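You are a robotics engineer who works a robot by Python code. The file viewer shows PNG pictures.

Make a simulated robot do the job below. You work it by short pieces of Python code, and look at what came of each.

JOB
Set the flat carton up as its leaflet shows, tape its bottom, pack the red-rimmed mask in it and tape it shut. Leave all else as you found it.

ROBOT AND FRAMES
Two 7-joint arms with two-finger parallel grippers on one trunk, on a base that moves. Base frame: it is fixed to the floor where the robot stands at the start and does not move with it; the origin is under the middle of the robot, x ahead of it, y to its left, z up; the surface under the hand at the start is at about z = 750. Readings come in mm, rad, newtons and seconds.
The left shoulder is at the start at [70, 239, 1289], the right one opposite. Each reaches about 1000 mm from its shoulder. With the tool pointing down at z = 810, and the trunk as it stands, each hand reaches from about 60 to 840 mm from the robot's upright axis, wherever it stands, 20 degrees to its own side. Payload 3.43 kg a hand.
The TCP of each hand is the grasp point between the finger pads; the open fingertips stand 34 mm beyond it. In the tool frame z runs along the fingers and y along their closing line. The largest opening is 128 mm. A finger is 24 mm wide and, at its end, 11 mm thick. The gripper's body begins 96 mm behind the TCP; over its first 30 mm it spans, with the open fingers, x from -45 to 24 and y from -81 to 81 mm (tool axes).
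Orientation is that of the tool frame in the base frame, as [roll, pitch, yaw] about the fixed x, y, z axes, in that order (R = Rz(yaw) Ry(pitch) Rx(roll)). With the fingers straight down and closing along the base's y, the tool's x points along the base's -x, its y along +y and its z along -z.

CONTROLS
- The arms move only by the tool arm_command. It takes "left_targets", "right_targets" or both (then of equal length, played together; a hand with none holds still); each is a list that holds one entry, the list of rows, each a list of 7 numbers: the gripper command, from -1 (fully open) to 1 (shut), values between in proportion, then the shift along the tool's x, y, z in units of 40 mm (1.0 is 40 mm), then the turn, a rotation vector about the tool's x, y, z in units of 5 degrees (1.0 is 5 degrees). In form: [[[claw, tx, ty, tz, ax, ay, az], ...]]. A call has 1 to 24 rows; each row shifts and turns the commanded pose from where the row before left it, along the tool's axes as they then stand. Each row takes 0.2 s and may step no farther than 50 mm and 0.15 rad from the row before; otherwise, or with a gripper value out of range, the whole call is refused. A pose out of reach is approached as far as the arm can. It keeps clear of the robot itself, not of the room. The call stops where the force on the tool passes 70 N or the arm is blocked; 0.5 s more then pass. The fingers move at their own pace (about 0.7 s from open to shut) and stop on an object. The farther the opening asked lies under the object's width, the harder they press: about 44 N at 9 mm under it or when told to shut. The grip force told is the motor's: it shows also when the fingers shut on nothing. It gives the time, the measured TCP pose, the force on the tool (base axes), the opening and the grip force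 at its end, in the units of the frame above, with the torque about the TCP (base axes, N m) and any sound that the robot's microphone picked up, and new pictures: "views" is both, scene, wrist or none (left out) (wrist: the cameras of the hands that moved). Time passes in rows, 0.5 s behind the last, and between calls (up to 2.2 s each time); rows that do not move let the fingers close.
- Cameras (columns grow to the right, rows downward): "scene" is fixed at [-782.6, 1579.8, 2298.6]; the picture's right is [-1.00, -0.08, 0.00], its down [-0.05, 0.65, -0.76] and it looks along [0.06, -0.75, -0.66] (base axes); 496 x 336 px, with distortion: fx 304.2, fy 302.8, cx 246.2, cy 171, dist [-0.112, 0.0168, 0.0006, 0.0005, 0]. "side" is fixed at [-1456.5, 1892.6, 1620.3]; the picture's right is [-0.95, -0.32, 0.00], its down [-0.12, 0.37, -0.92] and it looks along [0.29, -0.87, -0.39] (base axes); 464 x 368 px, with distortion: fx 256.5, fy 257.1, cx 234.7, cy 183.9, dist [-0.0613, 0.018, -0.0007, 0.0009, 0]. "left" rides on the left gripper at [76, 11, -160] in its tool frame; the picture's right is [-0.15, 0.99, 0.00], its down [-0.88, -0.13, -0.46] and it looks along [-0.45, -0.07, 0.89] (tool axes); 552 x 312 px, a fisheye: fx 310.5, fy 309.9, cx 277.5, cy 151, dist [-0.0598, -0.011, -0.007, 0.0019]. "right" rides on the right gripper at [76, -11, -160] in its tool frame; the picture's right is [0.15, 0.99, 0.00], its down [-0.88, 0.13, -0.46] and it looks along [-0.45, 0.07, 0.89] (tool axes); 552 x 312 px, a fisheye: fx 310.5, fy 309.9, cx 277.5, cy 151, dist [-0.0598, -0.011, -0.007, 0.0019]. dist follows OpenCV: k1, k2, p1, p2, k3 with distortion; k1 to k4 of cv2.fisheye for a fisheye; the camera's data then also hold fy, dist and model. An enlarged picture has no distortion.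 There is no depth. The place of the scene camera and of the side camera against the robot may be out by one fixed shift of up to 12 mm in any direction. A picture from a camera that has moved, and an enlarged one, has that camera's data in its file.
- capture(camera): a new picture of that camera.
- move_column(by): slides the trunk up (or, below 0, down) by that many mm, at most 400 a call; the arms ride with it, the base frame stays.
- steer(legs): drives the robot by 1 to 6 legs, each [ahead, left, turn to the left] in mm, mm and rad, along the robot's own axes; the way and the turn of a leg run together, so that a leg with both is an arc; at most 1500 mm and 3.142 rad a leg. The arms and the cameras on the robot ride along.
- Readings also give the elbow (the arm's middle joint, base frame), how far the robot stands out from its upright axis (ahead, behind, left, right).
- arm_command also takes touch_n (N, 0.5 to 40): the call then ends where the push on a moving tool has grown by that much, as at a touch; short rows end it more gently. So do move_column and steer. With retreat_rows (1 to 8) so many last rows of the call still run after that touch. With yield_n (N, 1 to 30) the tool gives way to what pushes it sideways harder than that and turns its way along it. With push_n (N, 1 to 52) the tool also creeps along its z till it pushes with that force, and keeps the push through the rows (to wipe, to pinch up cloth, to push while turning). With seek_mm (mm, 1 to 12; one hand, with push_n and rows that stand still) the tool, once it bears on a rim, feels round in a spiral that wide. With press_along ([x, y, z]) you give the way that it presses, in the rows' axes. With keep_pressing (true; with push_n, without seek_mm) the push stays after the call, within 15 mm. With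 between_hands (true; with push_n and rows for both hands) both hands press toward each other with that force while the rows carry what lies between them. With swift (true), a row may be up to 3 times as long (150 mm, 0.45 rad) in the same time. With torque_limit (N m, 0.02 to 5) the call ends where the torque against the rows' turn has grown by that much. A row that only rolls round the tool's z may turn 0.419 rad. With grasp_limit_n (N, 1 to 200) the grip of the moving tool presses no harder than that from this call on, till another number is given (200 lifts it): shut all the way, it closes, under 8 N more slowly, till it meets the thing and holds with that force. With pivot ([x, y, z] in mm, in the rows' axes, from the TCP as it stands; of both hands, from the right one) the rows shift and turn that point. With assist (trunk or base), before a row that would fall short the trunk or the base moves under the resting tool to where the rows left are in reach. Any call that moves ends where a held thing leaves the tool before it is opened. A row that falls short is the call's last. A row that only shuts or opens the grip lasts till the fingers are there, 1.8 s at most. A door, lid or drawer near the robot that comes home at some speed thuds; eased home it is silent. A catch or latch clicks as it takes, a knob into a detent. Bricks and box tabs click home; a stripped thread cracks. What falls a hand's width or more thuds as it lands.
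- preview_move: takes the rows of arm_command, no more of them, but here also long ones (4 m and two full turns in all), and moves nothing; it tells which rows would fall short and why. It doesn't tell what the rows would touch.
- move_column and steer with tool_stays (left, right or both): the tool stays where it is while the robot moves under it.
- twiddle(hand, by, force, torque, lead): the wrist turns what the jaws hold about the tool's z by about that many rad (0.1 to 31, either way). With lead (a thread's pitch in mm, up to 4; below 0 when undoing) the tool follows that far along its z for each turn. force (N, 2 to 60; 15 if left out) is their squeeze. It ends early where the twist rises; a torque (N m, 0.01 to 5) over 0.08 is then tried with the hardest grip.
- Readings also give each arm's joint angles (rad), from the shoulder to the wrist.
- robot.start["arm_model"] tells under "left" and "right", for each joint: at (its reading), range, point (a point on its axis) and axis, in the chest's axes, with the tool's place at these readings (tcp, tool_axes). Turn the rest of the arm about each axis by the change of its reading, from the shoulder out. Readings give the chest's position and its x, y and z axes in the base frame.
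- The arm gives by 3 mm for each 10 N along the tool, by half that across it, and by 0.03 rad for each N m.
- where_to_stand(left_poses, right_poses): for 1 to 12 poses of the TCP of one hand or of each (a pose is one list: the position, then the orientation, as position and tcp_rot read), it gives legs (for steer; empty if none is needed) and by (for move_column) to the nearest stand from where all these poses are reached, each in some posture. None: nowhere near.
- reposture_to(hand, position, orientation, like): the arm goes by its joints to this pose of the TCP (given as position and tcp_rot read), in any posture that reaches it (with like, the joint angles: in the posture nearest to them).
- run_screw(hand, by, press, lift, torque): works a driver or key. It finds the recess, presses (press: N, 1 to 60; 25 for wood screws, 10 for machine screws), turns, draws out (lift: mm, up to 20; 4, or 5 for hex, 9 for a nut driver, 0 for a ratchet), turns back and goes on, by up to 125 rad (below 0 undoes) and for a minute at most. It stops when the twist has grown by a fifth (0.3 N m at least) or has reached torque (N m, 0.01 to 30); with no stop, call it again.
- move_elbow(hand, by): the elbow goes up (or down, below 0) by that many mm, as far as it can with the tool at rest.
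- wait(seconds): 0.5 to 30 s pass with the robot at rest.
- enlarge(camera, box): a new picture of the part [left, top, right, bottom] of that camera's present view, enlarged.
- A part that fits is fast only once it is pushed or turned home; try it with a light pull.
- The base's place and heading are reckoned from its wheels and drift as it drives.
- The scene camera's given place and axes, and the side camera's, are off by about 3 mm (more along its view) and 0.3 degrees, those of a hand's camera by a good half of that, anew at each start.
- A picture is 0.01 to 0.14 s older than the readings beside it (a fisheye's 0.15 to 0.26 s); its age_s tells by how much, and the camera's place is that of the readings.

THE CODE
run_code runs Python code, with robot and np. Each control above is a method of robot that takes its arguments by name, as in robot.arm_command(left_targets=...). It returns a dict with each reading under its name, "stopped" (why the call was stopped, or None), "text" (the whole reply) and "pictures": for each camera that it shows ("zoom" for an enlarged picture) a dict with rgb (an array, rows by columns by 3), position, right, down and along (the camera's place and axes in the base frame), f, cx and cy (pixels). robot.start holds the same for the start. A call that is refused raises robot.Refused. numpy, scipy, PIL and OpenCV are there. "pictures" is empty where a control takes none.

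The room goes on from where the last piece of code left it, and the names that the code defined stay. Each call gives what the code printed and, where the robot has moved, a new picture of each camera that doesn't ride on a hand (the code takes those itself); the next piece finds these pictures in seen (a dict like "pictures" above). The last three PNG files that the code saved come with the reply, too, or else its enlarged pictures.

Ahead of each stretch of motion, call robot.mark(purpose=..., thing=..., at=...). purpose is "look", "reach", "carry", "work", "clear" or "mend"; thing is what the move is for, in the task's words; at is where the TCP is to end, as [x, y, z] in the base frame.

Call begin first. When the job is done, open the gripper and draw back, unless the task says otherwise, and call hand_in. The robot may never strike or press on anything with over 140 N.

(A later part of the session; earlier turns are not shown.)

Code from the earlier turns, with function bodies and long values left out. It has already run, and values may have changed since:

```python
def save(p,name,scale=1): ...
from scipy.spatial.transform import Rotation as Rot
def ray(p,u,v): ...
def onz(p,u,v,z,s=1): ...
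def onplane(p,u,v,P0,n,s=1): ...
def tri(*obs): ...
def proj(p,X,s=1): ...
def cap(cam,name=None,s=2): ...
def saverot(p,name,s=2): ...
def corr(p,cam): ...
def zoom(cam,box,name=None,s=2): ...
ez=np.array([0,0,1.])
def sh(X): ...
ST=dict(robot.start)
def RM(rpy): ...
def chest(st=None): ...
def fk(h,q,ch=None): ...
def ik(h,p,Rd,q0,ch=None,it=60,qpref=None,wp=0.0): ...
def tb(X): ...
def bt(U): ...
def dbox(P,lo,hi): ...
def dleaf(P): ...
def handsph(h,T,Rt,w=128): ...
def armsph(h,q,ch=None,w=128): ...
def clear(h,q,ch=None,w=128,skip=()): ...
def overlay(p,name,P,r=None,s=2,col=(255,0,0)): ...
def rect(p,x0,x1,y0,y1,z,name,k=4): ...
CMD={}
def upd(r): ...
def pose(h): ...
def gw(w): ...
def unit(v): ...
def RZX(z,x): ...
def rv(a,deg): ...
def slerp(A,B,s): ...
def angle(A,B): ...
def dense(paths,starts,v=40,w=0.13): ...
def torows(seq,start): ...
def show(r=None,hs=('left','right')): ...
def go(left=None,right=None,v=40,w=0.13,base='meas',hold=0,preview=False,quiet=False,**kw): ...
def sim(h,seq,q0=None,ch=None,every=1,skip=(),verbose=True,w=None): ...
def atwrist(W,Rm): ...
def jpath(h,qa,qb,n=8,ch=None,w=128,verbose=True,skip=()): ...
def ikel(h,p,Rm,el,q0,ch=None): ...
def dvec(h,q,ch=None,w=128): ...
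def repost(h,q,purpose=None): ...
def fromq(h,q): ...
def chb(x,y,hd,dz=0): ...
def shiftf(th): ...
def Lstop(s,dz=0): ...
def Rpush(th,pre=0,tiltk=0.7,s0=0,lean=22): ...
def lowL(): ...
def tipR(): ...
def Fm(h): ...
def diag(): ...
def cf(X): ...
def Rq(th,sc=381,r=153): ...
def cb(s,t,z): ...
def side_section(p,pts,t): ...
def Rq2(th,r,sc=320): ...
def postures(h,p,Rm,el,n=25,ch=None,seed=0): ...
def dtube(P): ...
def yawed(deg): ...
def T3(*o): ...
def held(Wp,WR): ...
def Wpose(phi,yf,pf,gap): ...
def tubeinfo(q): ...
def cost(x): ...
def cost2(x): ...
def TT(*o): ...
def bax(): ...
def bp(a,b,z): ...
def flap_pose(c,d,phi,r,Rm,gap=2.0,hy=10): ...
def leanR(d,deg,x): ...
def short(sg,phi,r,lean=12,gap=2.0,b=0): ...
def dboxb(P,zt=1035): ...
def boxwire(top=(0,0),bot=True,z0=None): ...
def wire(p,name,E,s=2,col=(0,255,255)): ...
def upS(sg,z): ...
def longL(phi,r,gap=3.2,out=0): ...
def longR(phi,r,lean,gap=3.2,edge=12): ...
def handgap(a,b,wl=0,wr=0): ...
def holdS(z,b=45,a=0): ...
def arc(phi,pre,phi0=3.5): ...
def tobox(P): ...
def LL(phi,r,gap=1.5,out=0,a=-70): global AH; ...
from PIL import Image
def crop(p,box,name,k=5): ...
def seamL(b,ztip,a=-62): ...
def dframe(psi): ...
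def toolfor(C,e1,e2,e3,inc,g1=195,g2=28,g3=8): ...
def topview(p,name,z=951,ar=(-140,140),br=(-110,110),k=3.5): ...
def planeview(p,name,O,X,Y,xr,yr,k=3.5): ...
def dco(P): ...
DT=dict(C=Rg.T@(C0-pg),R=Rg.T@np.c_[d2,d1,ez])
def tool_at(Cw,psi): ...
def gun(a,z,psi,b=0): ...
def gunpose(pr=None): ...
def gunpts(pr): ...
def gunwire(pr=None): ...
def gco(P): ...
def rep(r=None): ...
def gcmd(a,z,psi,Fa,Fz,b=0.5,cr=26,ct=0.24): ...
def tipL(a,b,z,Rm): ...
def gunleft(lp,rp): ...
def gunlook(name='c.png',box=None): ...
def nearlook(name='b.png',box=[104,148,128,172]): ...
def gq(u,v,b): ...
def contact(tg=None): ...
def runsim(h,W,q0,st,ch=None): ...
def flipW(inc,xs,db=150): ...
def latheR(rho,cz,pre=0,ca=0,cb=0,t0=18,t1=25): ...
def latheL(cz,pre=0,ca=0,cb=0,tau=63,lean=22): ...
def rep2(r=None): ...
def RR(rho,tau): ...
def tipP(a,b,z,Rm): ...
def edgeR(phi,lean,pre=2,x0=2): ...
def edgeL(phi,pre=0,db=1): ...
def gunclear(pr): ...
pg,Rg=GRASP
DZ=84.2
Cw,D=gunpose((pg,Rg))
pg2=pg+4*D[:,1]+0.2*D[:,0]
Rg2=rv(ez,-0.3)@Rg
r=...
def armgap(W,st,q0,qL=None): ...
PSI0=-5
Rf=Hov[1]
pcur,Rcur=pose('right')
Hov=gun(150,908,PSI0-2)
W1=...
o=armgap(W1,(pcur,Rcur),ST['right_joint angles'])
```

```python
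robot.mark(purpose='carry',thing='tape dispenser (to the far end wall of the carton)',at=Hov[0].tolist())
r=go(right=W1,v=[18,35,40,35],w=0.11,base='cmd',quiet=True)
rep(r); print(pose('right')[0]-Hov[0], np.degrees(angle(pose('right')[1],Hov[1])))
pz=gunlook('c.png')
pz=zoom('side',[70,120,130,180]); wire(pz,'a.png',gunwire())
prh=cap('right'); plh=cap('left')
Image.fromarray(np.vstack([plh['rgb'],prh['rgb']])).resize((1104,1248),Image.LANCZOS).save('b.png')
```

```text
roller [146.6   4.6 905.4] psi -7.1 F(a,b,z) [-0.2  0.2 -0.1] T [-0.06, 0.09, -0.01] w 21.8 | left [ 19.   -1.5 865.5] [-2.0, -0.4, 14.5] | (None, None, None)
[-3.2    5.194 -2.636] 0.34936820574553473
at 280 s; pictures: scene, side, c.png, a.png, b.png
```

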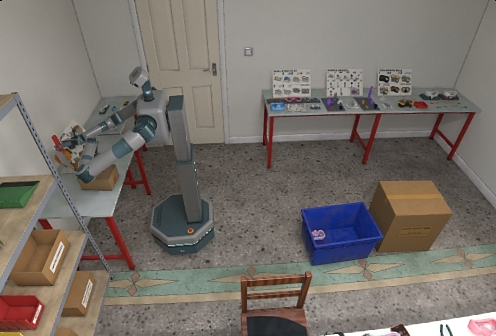

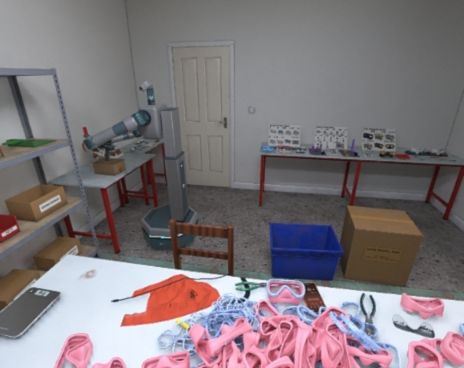

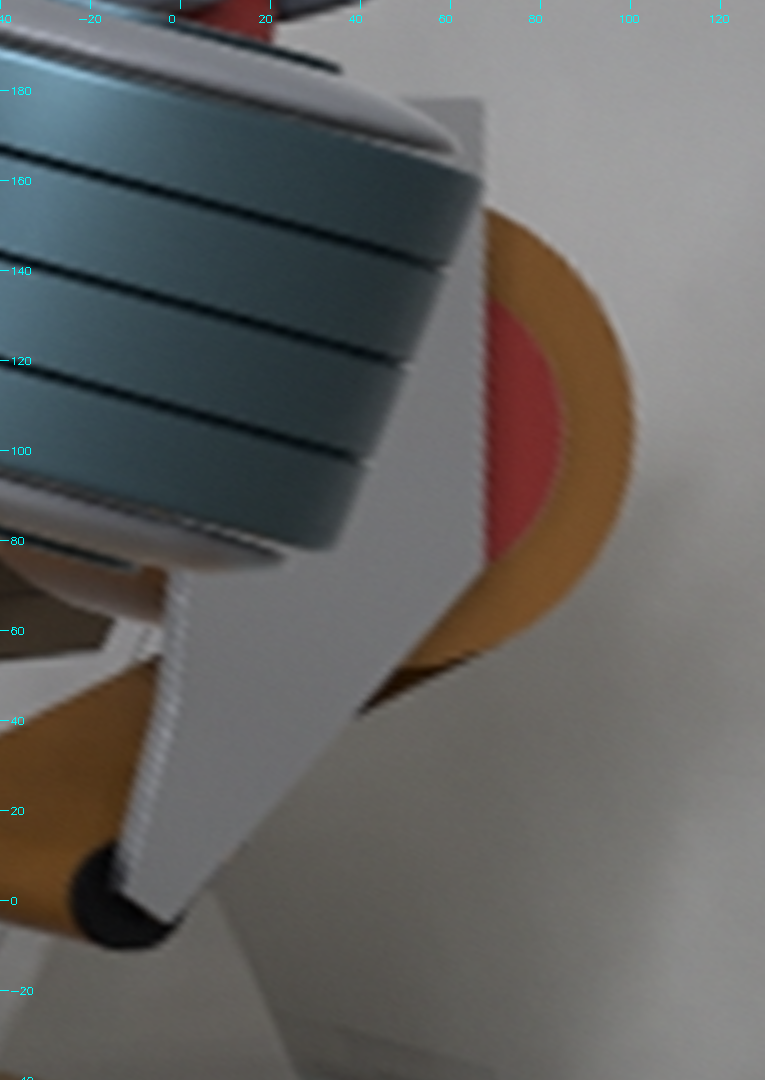

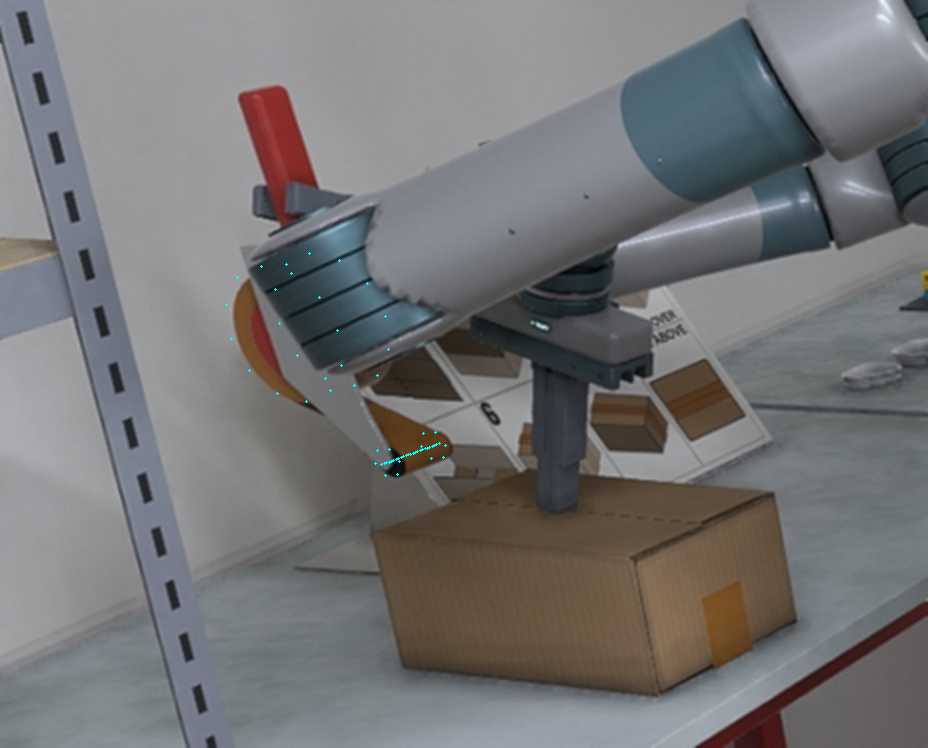

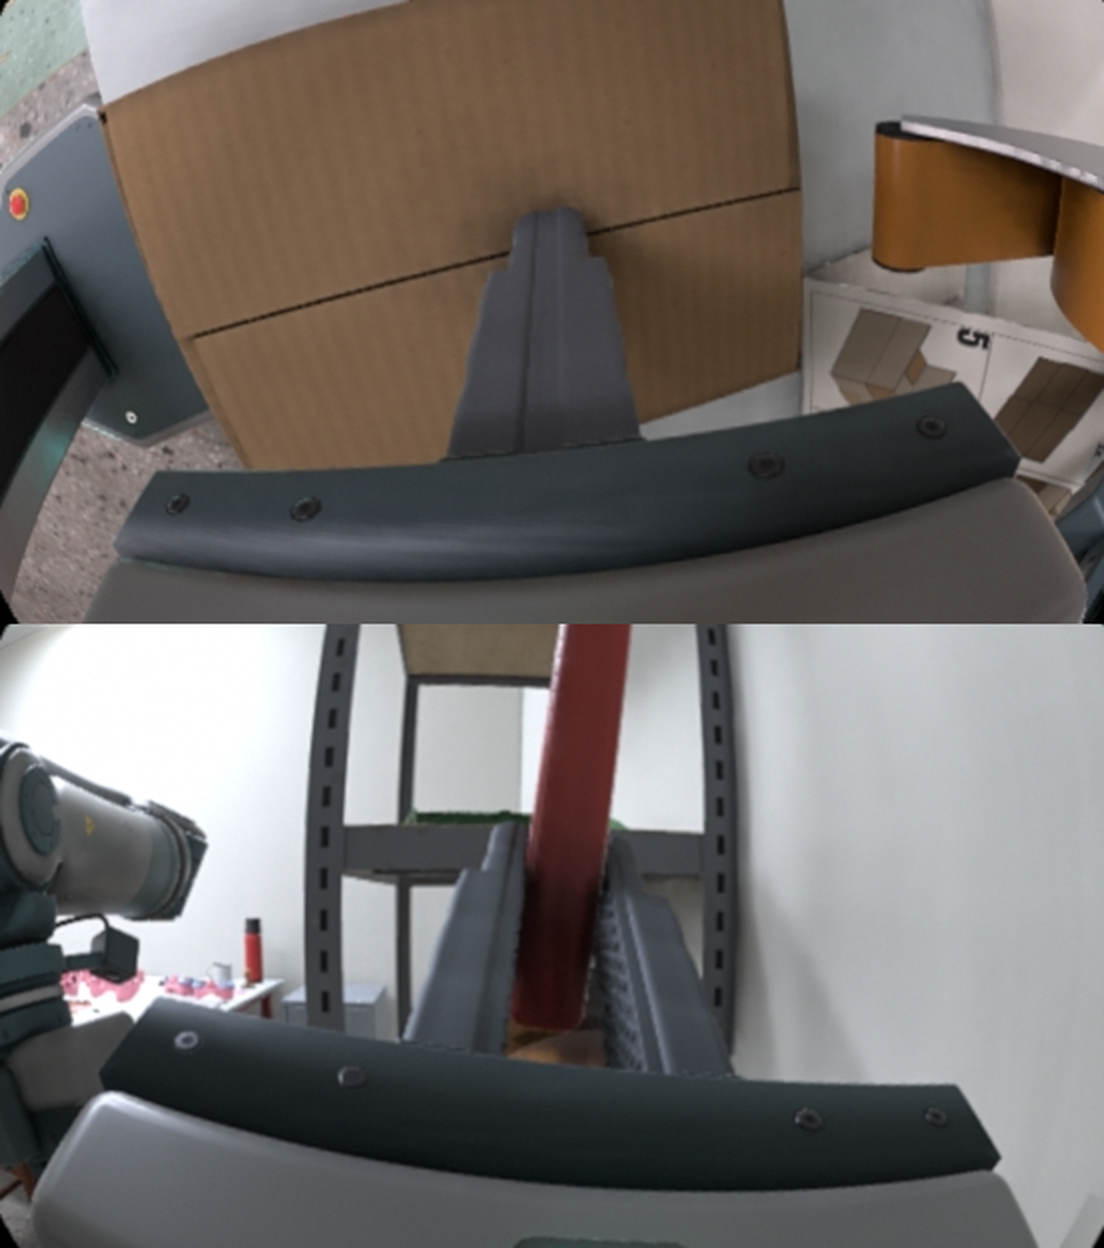

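```python
CMD['right']=pose('right')
Cw,D=gunpose()
E=[(Cw+D@[12.3*np.cos(t),12.3*np.sin(t),s3],)*2 for t in np.linspace(0,6.28,36) for s3 in(-27,27)]
zl_=zoom('left',[400,30,552,170]); wire(zl_,'b.png',E)
zs_=zoom('side',[90,144,104,156]); wire(zs_,'a.png',E)
zc_=zoom('scene',[62,150,92,180]); wire(zc_,'c.png',E)
print(zl_['rgb'].shape,zs_['rgb'].shape)
```

```text
(552, 552, 3) (374, 464, 3)
at 280 s; pictures: b.png, a.png, c.png
```

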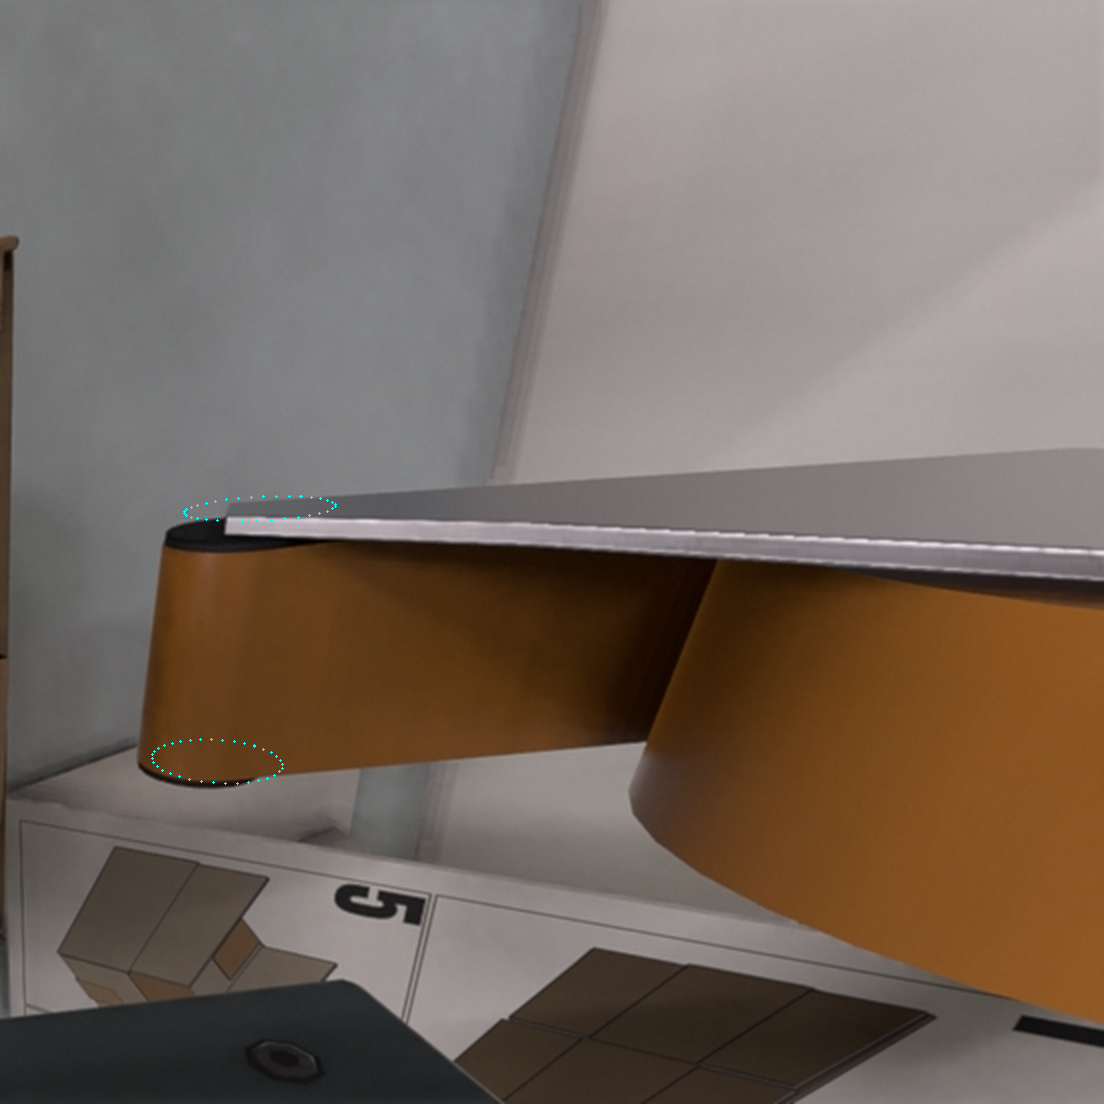

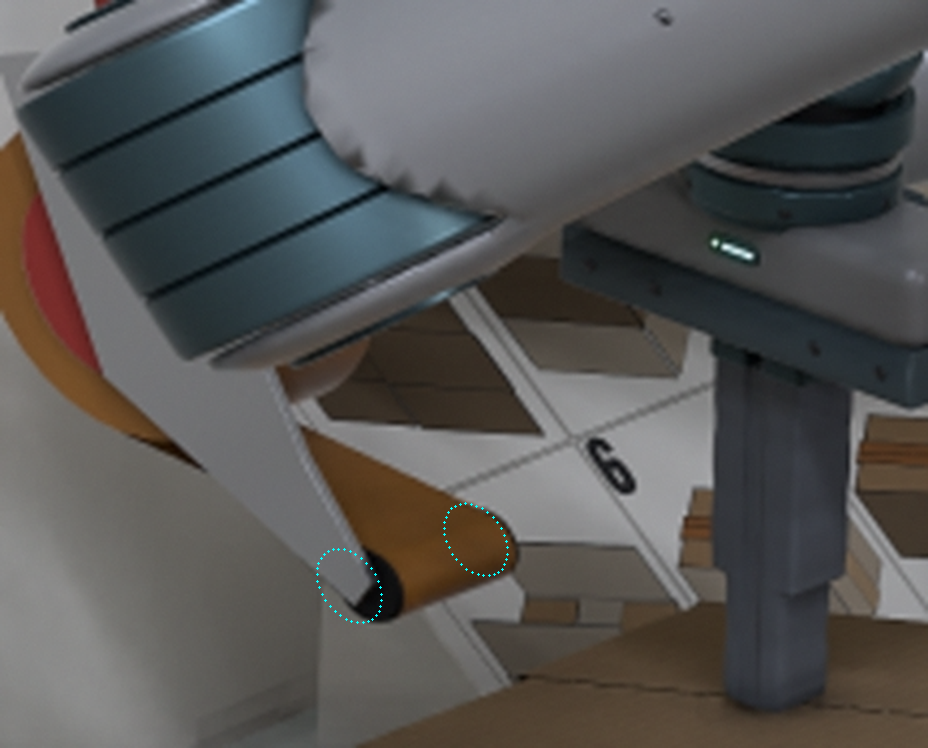

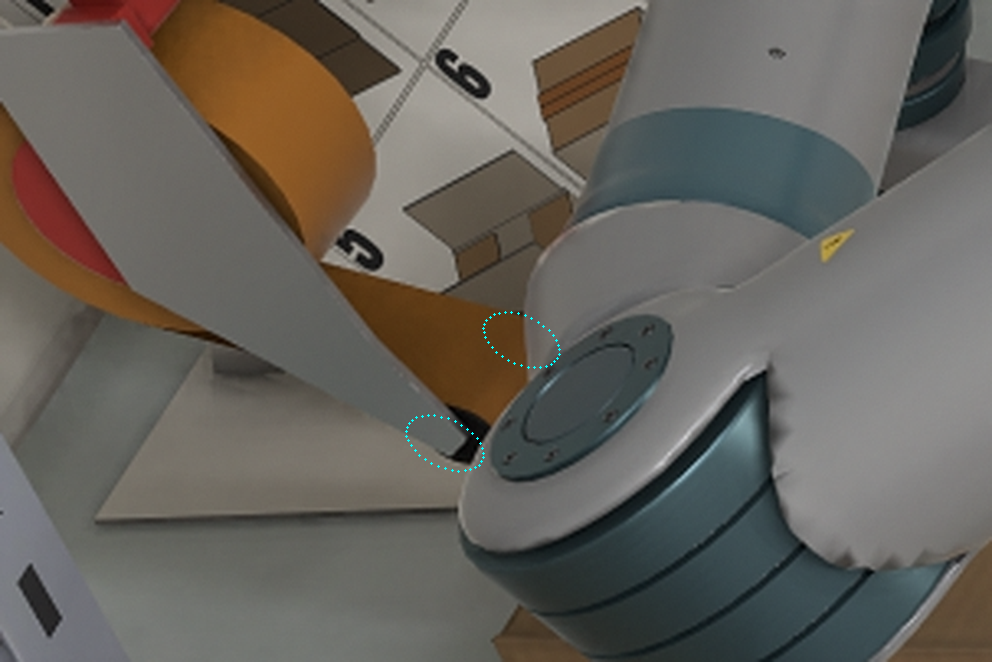

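```python
XL,e1_=tri((zl_,240,534,2),(zs_,370.5,585,2)); XR,e2_=tri((zl_,203,765,2),(zs_,487,540,2))
print(tobox(XL),e1_,tobox(XR),e2_, np.linalg.norm(XL-XR))
print(D.T@(XL-Cw),D.T@(XR-Cw))
# same check on the left fingertip and carton corners for camera offsets
pz=zoom('side',[84,144,124,180]); 
Ebox=[(bp(120.5-2*b/58.,b,z),)*2 for b in(-89,86) for z in(750,866)]
def skew(a,b,z): return bp(a-b*0.0345,b,z)
cs=[(-118.5,-88.5),(120.5,-88.5),(120.5,85.5),(-118.5,85.5)]
def boxE():
    E=[]
    for i in range(4):
        a,b=cs[i]; a2,b2=cs[(i+1)%4]
        E+=[(skew(a,b,866),skew(a2,b2,866)),(skew(a,b,750),skew(a2,b2,750)),(skew(a,b,750),skew(a,b,866))]
    return E
wire(pz,'a.png',boxE()+[(bp(-118,-1.3,866),bp(120,-1.3,866))])
```

```text
[143.669  26.813 904.7  ] [0.490383949104436, 0.49038394910433813] [143.058 -22.97  905.625] [0.31313932100921704, 0.31313932100916053] 49.79573983109835
[ -2.917  -1.002 -22.23 ] [-3.46  -0.379 27.559]
at 280 s; pictures: a.png
```

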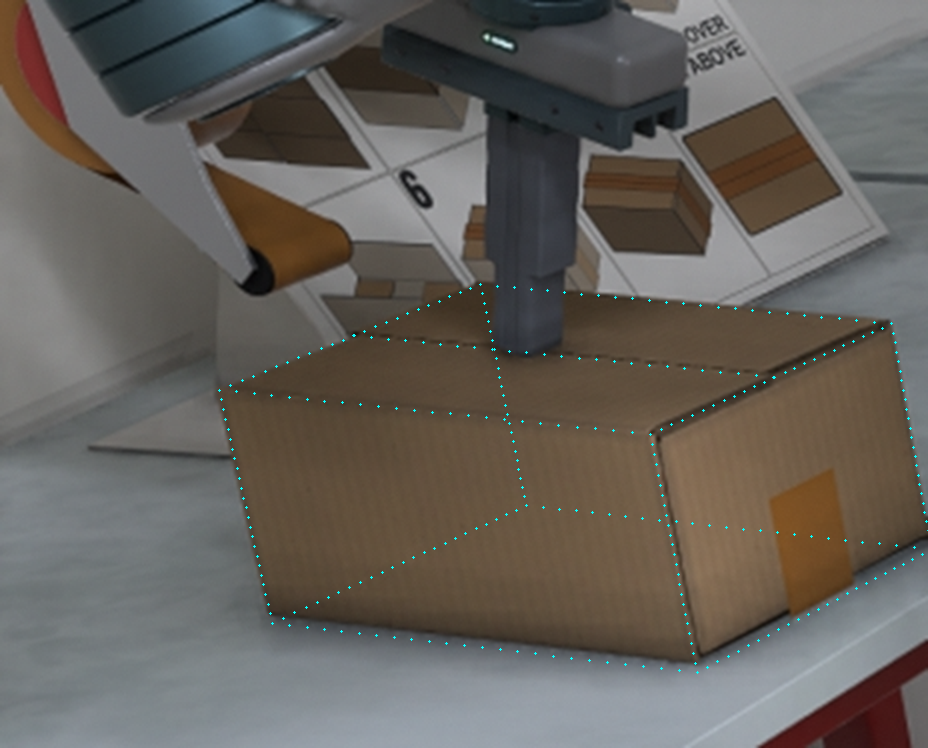

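```python
DT0={k:v.copy() for k,v in DT.items()}
DT['C']=DT['C']+DT['R']@np.array([-3.2,-0.7,2.7])
DT['R']=DT['R']@Rot.from_rotvec([-0.0130,0,0]).as_matrix()
Cw,D=gunpose(); print(tobox(Cw),D.T@(XR-XL))
SB=-1.3
W=[gun(143,860,PSI0,SB)+(1,),gun(139,808,PSI0,SB)+(1,),gun(133,808,PSI0,SB)+(1,),gun(128,808,PSI0,SB)+(1,)]
print(armgap(W,pose('right'),ST['right_joint angles']))
robot.mark(purpose='work',thing='tape end (press it on the far end wall of the carton)',at=W[-1][0].tolist())
r=go(right=W,v=[25,20,6,3],quiet=True,hold=1)
rep(r); rep2()
plh=cap('left','b.png',2)
pz=zoom('side',[70,120,130,180]); wire(pz,'a.png',gunwire()+boxE())
```

```text
[143.351   1.886 905.155] [-0.543 -0.024 49.793]
[[ 80 109 120  85  14  61]
 [ 86 110  98  79   8  52]
 [ 94 114  72  74   6  41]
 [103 123  46  72   4  30]
 [ 99 118  46  73   0  35]
 [ 96 113  46  75   0  39]]
roller [137.3  -1.9 807.5] psi -3.7 F(a,b,z) [ 2.8  1.3 -0.9] T [0.0, -0.68, -0.04] w 21.8 | left [ 19.   -1.5 865.5] [-3.3, -0.5, 15.3] | (None, 'rip', None)
left tip [ 19.   -1.5 865.5] F [-3.3 -0.4 15.3] T [-0.03  0.12  0.03] q [ 1.15  0.44 -1.52  1.94  0.91 -1.52 -0.24]
right tip [ 183.5   19.  1014.2] F [ 2.8  1.3 -5.1] T [-0.03 -0.68 -0.04] q [ 0.86  0.26 -1.15  0.77  0.07  1.19 -2.15]
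at 282 s; pictures: scene, side, b.png, a.png
```

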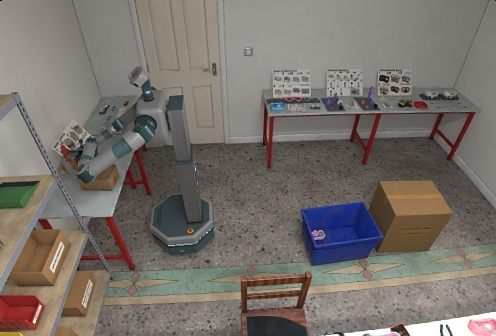

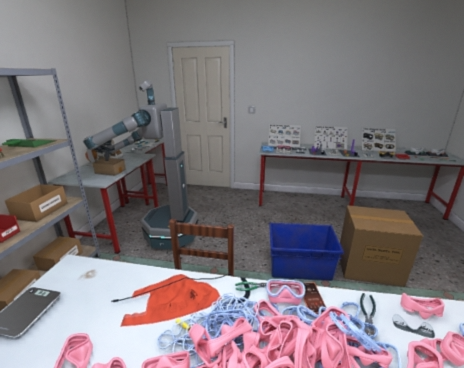

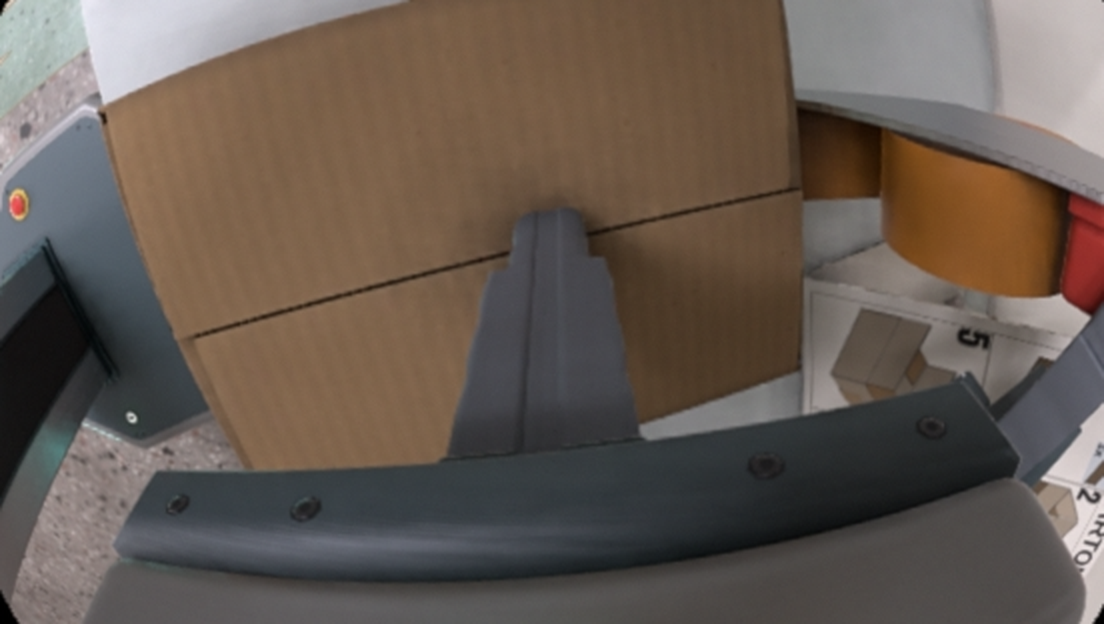

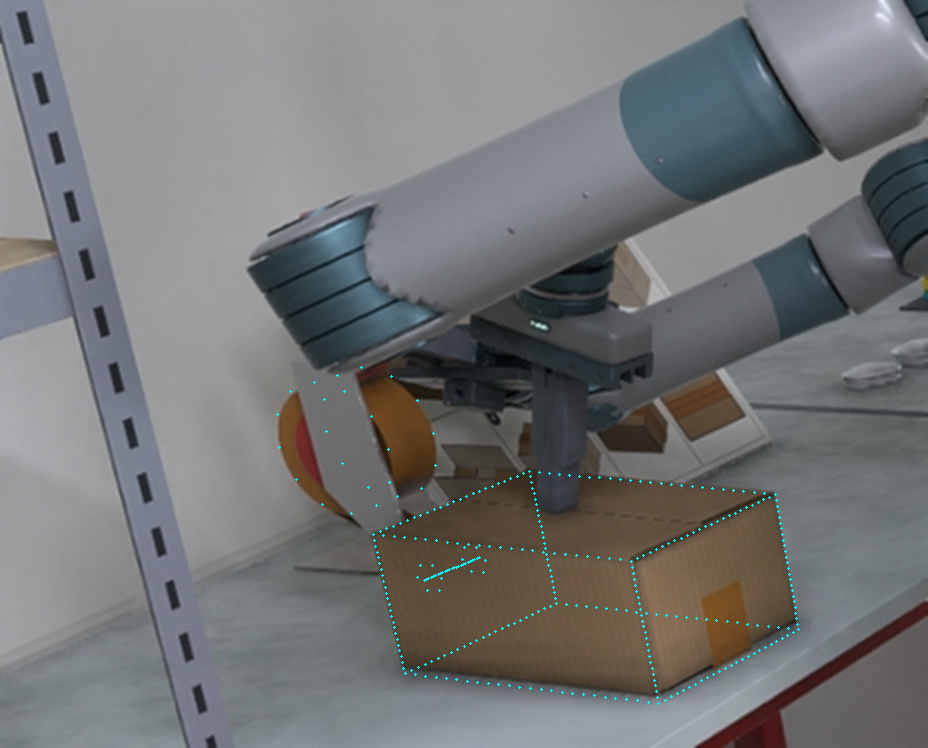

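```python
print(contact())
W=[gun(125,808,PSI0,SB)+(1,),gun(125,830,PSI0,SB)+(1,),gun(125,852,PSI0,SB)+(1,)]
robot.mark(purpose='work',thing='tape (roll it up the far end wall of the carton)',at=W[-1][0].tolist())
r=go(right=W,v=[3,8,8],base='cmd',quiet=True)
rep(r); print(contact())
plh=cap('left','b.png',2)
pz=zoom('side',[70,120,130,180]); wire(pz,'a.png',gunwire()+boxE())
```

```text
Tb -0.69 line of action on wall z=759
roller [136.3  -1.6 850.5] psi -3.1 F(a,b,z) [ 4.1 -0.2 -0.4] T [0.02, -0.98, 0.01] w 21.8 | left [ 19.   -1.5 865.5] [-1.3, -0.3, 15.1] | (None, 'snap, rip, rip', None)
Tb -1.00 line of action on wall z=803
at 284 s; pictures: scene, side, b.png, a.png
```

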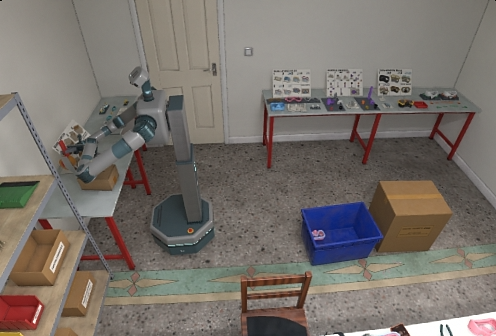

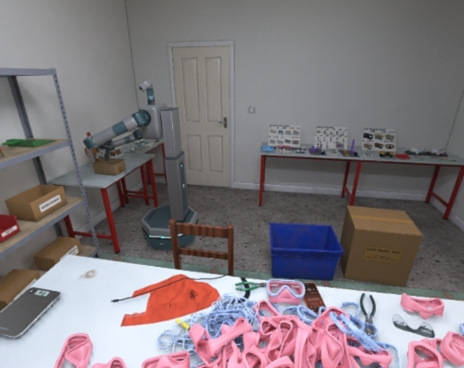

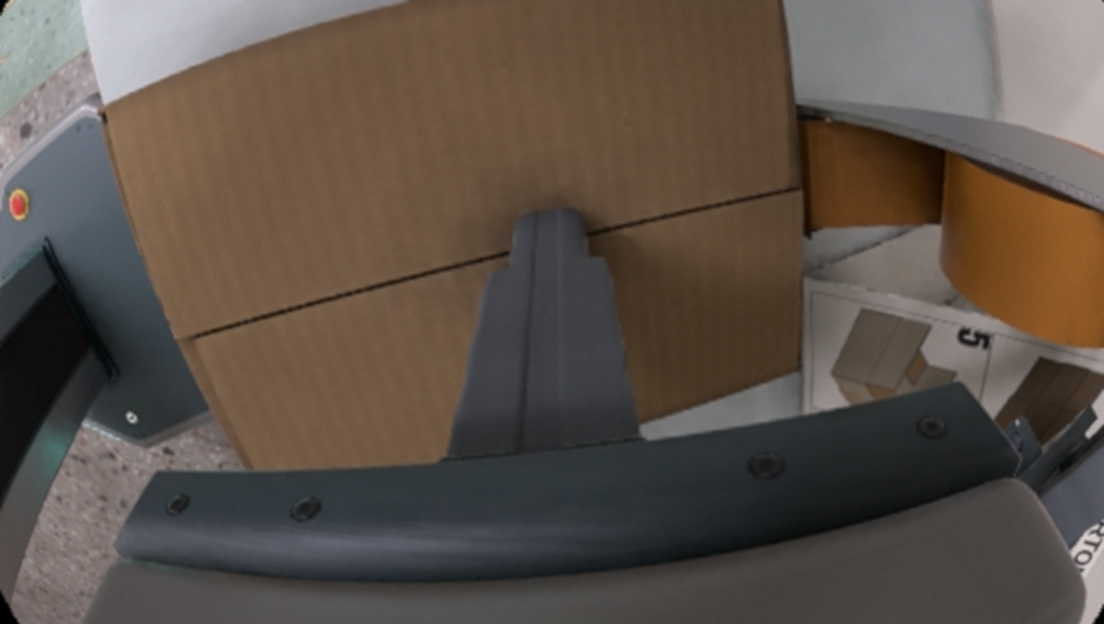

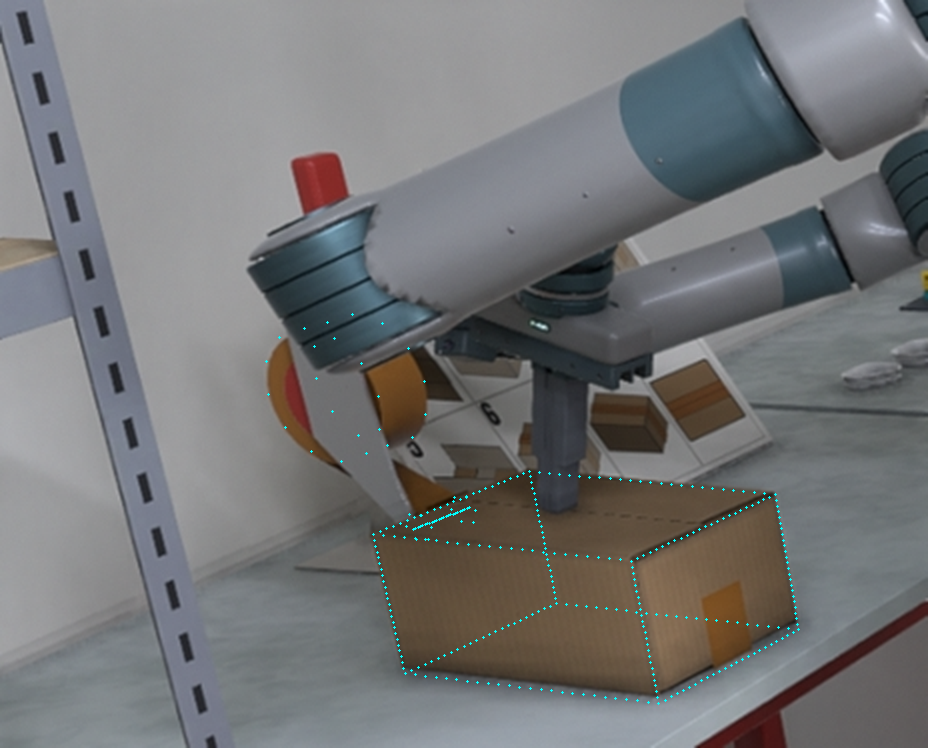

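```python
print(r['text'])
Cw,D=gunpose()
E=[(Cw+D@[12.3*np.cos(t),12.3*np.sin(t),s3],)*2 for t in np.linspace(0,6.28,36) for s3 in(-25,25)]
zl2_=zoom('left',[380,40,490,140]); wire(zl2_,'b.png',E)
zs2_=zoom('side',[92,148,106,160]); wire(zs2_,'a.png',E)
zc2_=zoom('scene',[62,150,92,180]); wire(zc2_,'c.png',E)
```

```text
clock: 283.9
left_position: [467.5, 17.5, 898.3]
left_tcp_rot: [2.875, 0.003, 1.615]
left_contact_force: [-1.3, -0.3, 15.1]
left_torque: [0.01, 0.09, -0.05]
left_gripper_width: 0.1
left_finger_force: 32.9
left_joint angles: [1.15, 0.435, -1.518, 1.939, 0.909, -1.522, -0.236]
left_elbow: [277.9, 334.8, 1134.4]
right_position: [637.4, 14.5, 1043.0]
right_tcp_rot: [-0.119, -1.12, -1.418]
right_contact_force: [4.1, 0.0, -4.6]
right_torque: [0.02, -0.98, 0.01]
right_gripper_width: 21.8
right_finger_force: 43.7
right_joint angles: [0.871, 0.33, -1.131, 0.96, 0.065, 1.063, -2.121]
right_elbow: [386.9, -401.2, 1043.5]
right joints allow a turn about the tool's z of: [5.585, -1.222]
trunk travel left (down, up): [-779.0, 161.0]
robot x, y, heading: [-70.0, -140.2, 0.205]
stands out: [775.0, 299.0, 454.0, 437.0]
chest position: [-66.6, -139.8, 1297.6]
chest axes: [[0.9793, 0.2024, -0.004], [-0.2024, 0.9793, 0.0003], [0.004, 0.0005, 1.0]]
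heard: snap, rip, rip
stops so far: 1, the hardest at 75 N
at 284 s; pictures: b.png, a.png, c.png
```

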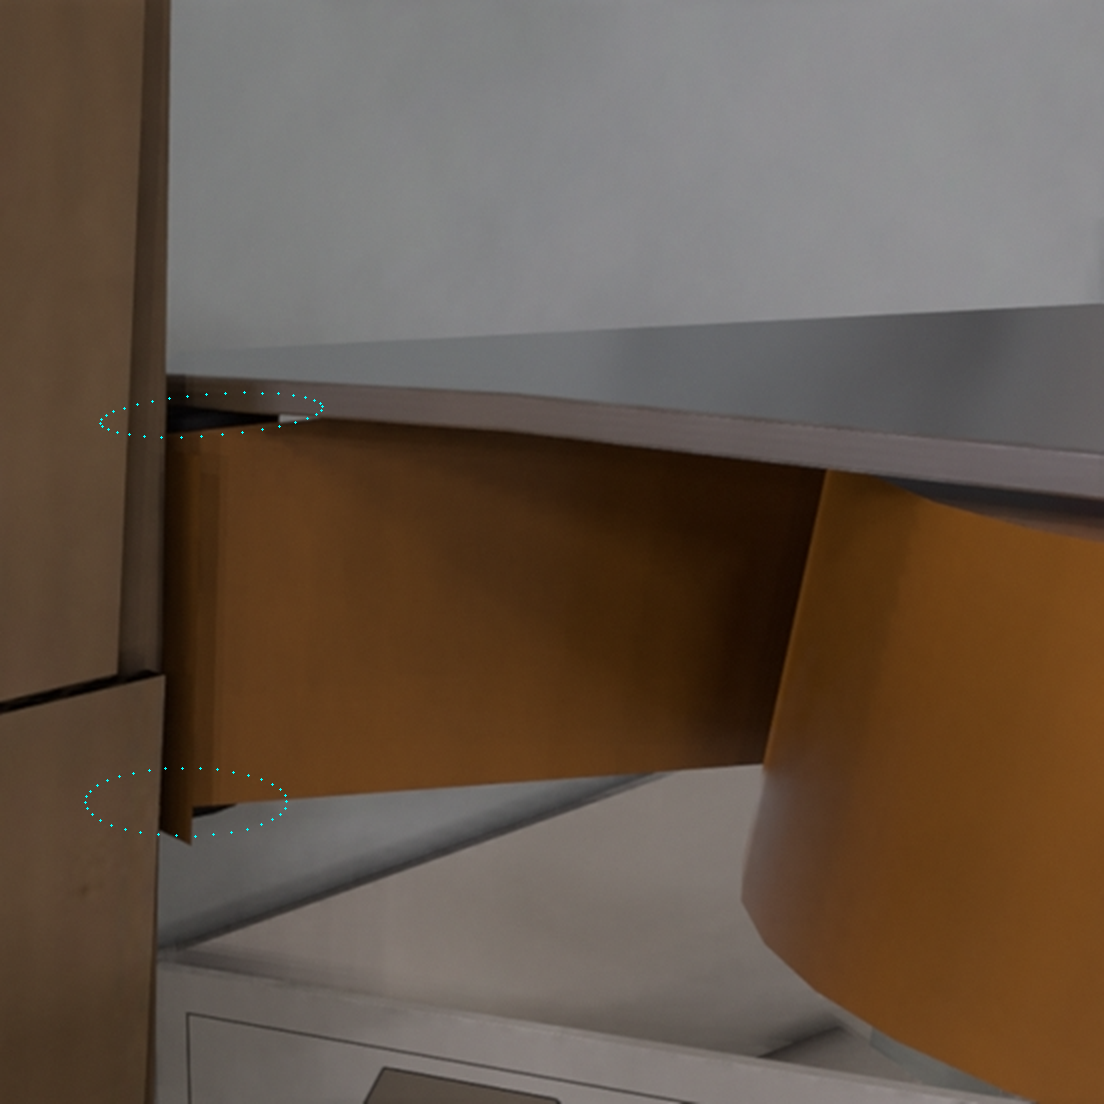

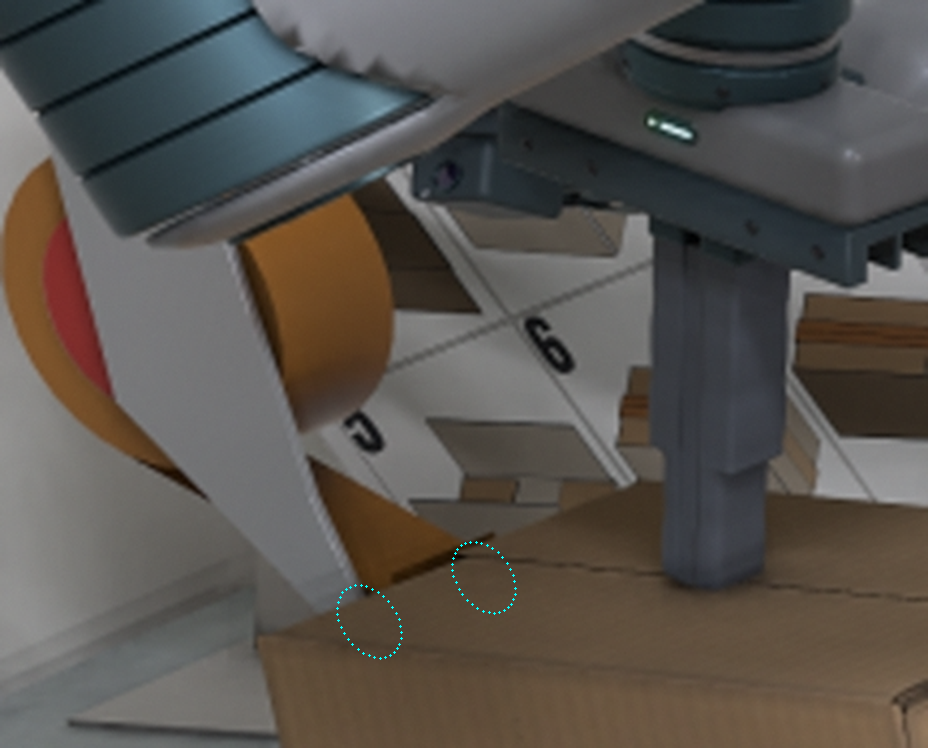

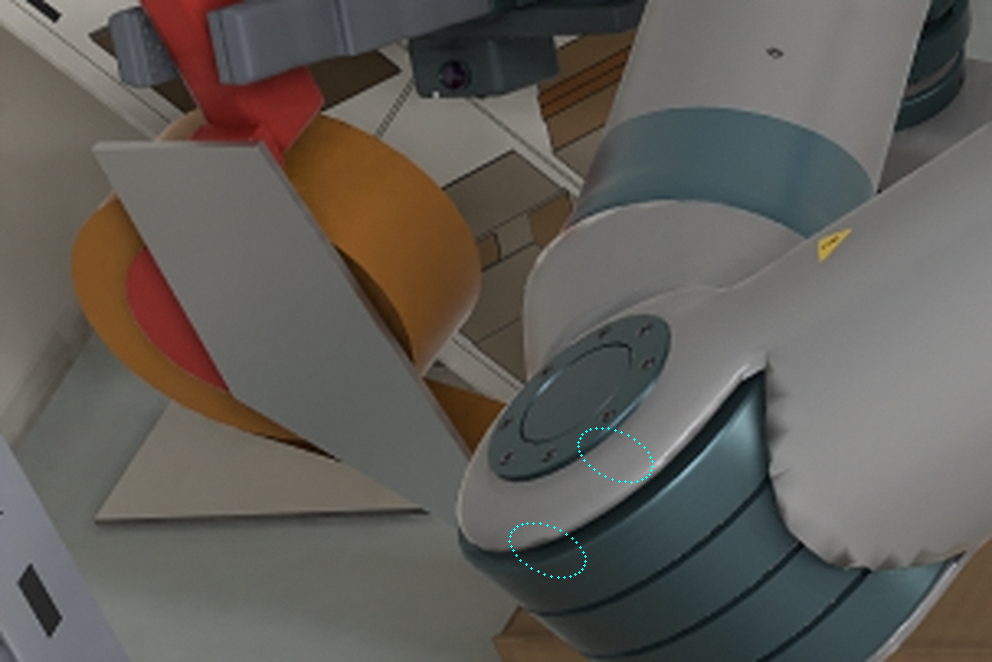

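```python
X1,e=tri((zl2_,191,845,2),(zs2_,494,534,2)); print('sliver right top',tobox(X1),e)
X2,e=tri((zl2_,198,442,2),(zs2_,393,573,2)); print('sliver left top',tobox(X2),e)
Cw,D=gunpose()
pzz=zoom('side',[84,138,106,158]); i1=planeview(pzz,'a.png',Cw-30*D[:,2],D[:,0],D[:,1],(-40,130),(-20,190),3.5)
i2=planeview(zc2_,'a.png',Cw-30*D[:,2],D[:,0],D[:,1],(-40,130),(-20,190),3.5)
Hp=(np.array(prh['position']),)
# hover pose of the right hand from its camera data
def pose_from_cam(pic,ref,refpose):
    Rc1=np.c_[pic['right'],pic['down'],pic['along']]; Rc0=np.c_[ref['right'],ref['down'],ref['along']]
    Rm=Rc1@Rc0.T@refpose[1]; off=refpose[1].T@(np.array(ref['position'])-refpose[0]); return np.array(pic['position'])-Rm@off,Rm
prn=cap('right'); ph=pose_from_cam(prh,prn,pose('right')); Ch,Dh=gunpose(ph); print(tobox(Ch))
i3=planeview(zc_,'a.png',Ch-30*Dh[:,2],Dh[:,0],Dh[:,1],(-40,130),(-20,190),3.5)
Image.fromarray(np.hstack([i3,i2,i1])).save('a.png')
Image.fromarray(np.hstack([prh['rgb'][:,200:380],prn['rgb'][:,200:380]])).resize((1080,936),Image.LANCZOS).save('b.png')
```

```text
sliver right top [125.564 -24.424 866.979] [0.48548401652810846, 0.4854840165282333]
sliver left top [120.854  25.145 869.043] [0.14450798749287505, 0.14450798749278843]
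[143.934   1.792 906.201]
at 284 s; pictures: a.png, b.png
```

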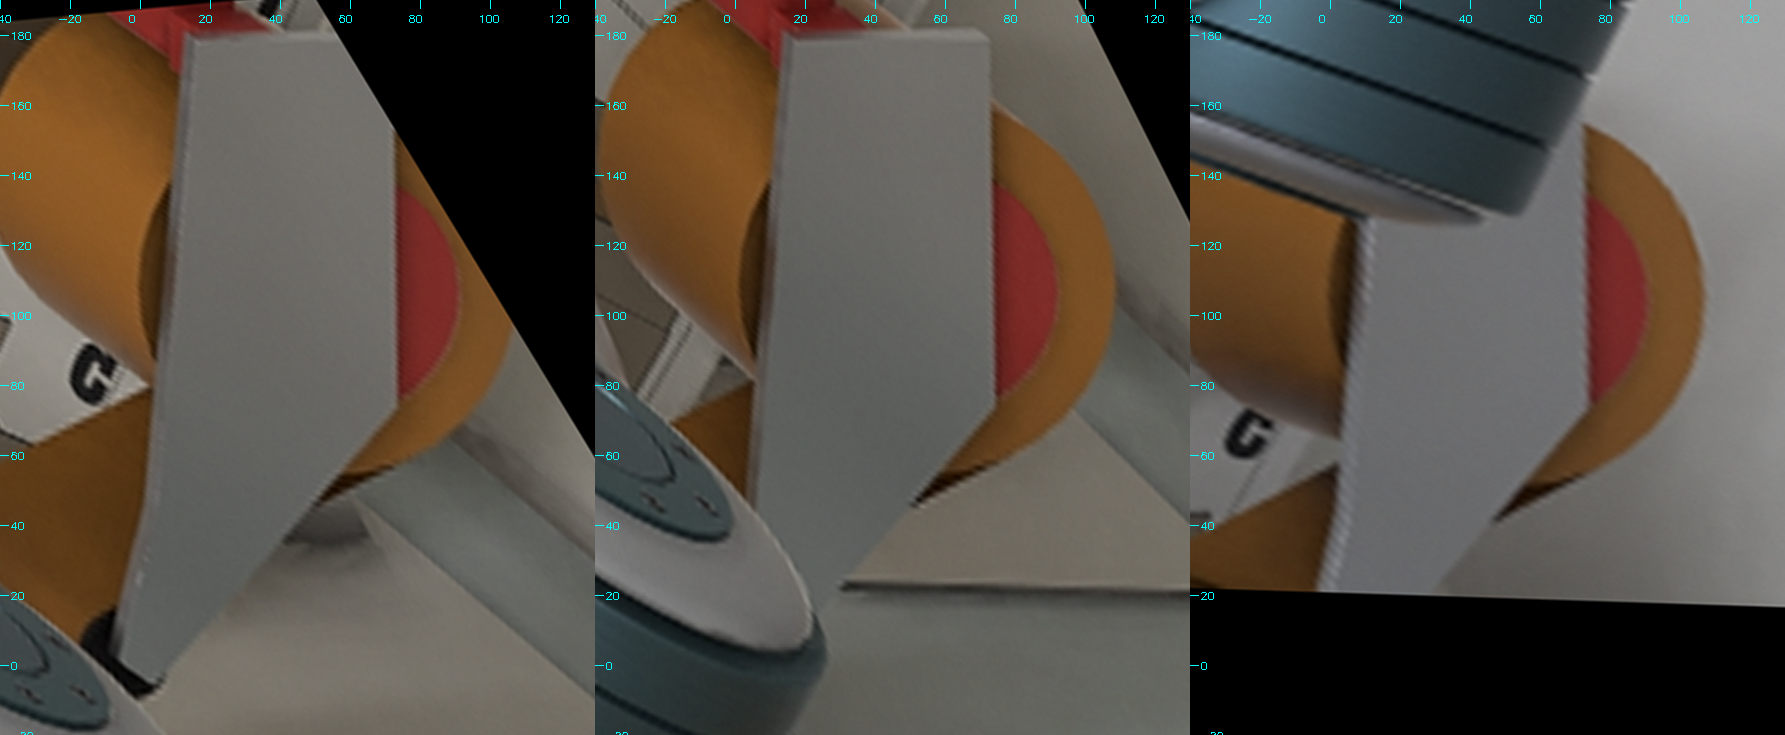

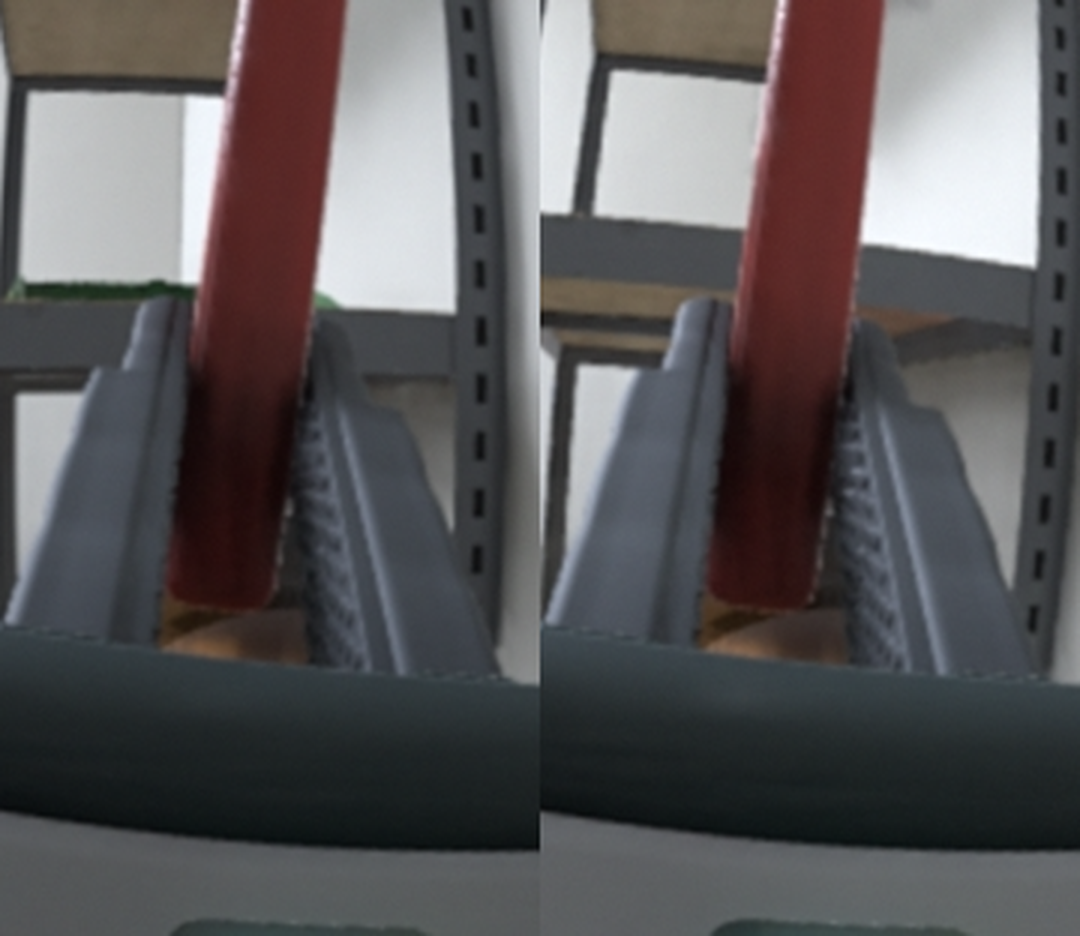

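```python
W=[gun(124,861,PSI0,SB)+(1,)]
r=go(right=W,v=5,base='cmd',quiet=True)
rep(r)
Cw,D=gunpose()
E=[(Cw+D@[12.3*np.cos(t),12.3*np.sin(t),s3],)*2 for t in np.linspace(0,6.28,18) for s3 in(-25,25)]
zl3_=zoom('left',[380,40,490,140]); wire(zl3_,'b.png',E)
zs3_=zoom('side',[92,148,106,160]); wire(zs3_,'a.png',E)
```

```text
roller [135.4  -3.2 859.4] psi -2.8 F(a,b,z) [ 5.6  0.2 -0.9] T [0.04, -1.12, -0.01] w 21.8 | left [ 19.   -1.5 865.5] [-3.8, 0.1, 15.6] | (None, None, None)
at 285 s; pictures: scene, side, b.png, a.png
```

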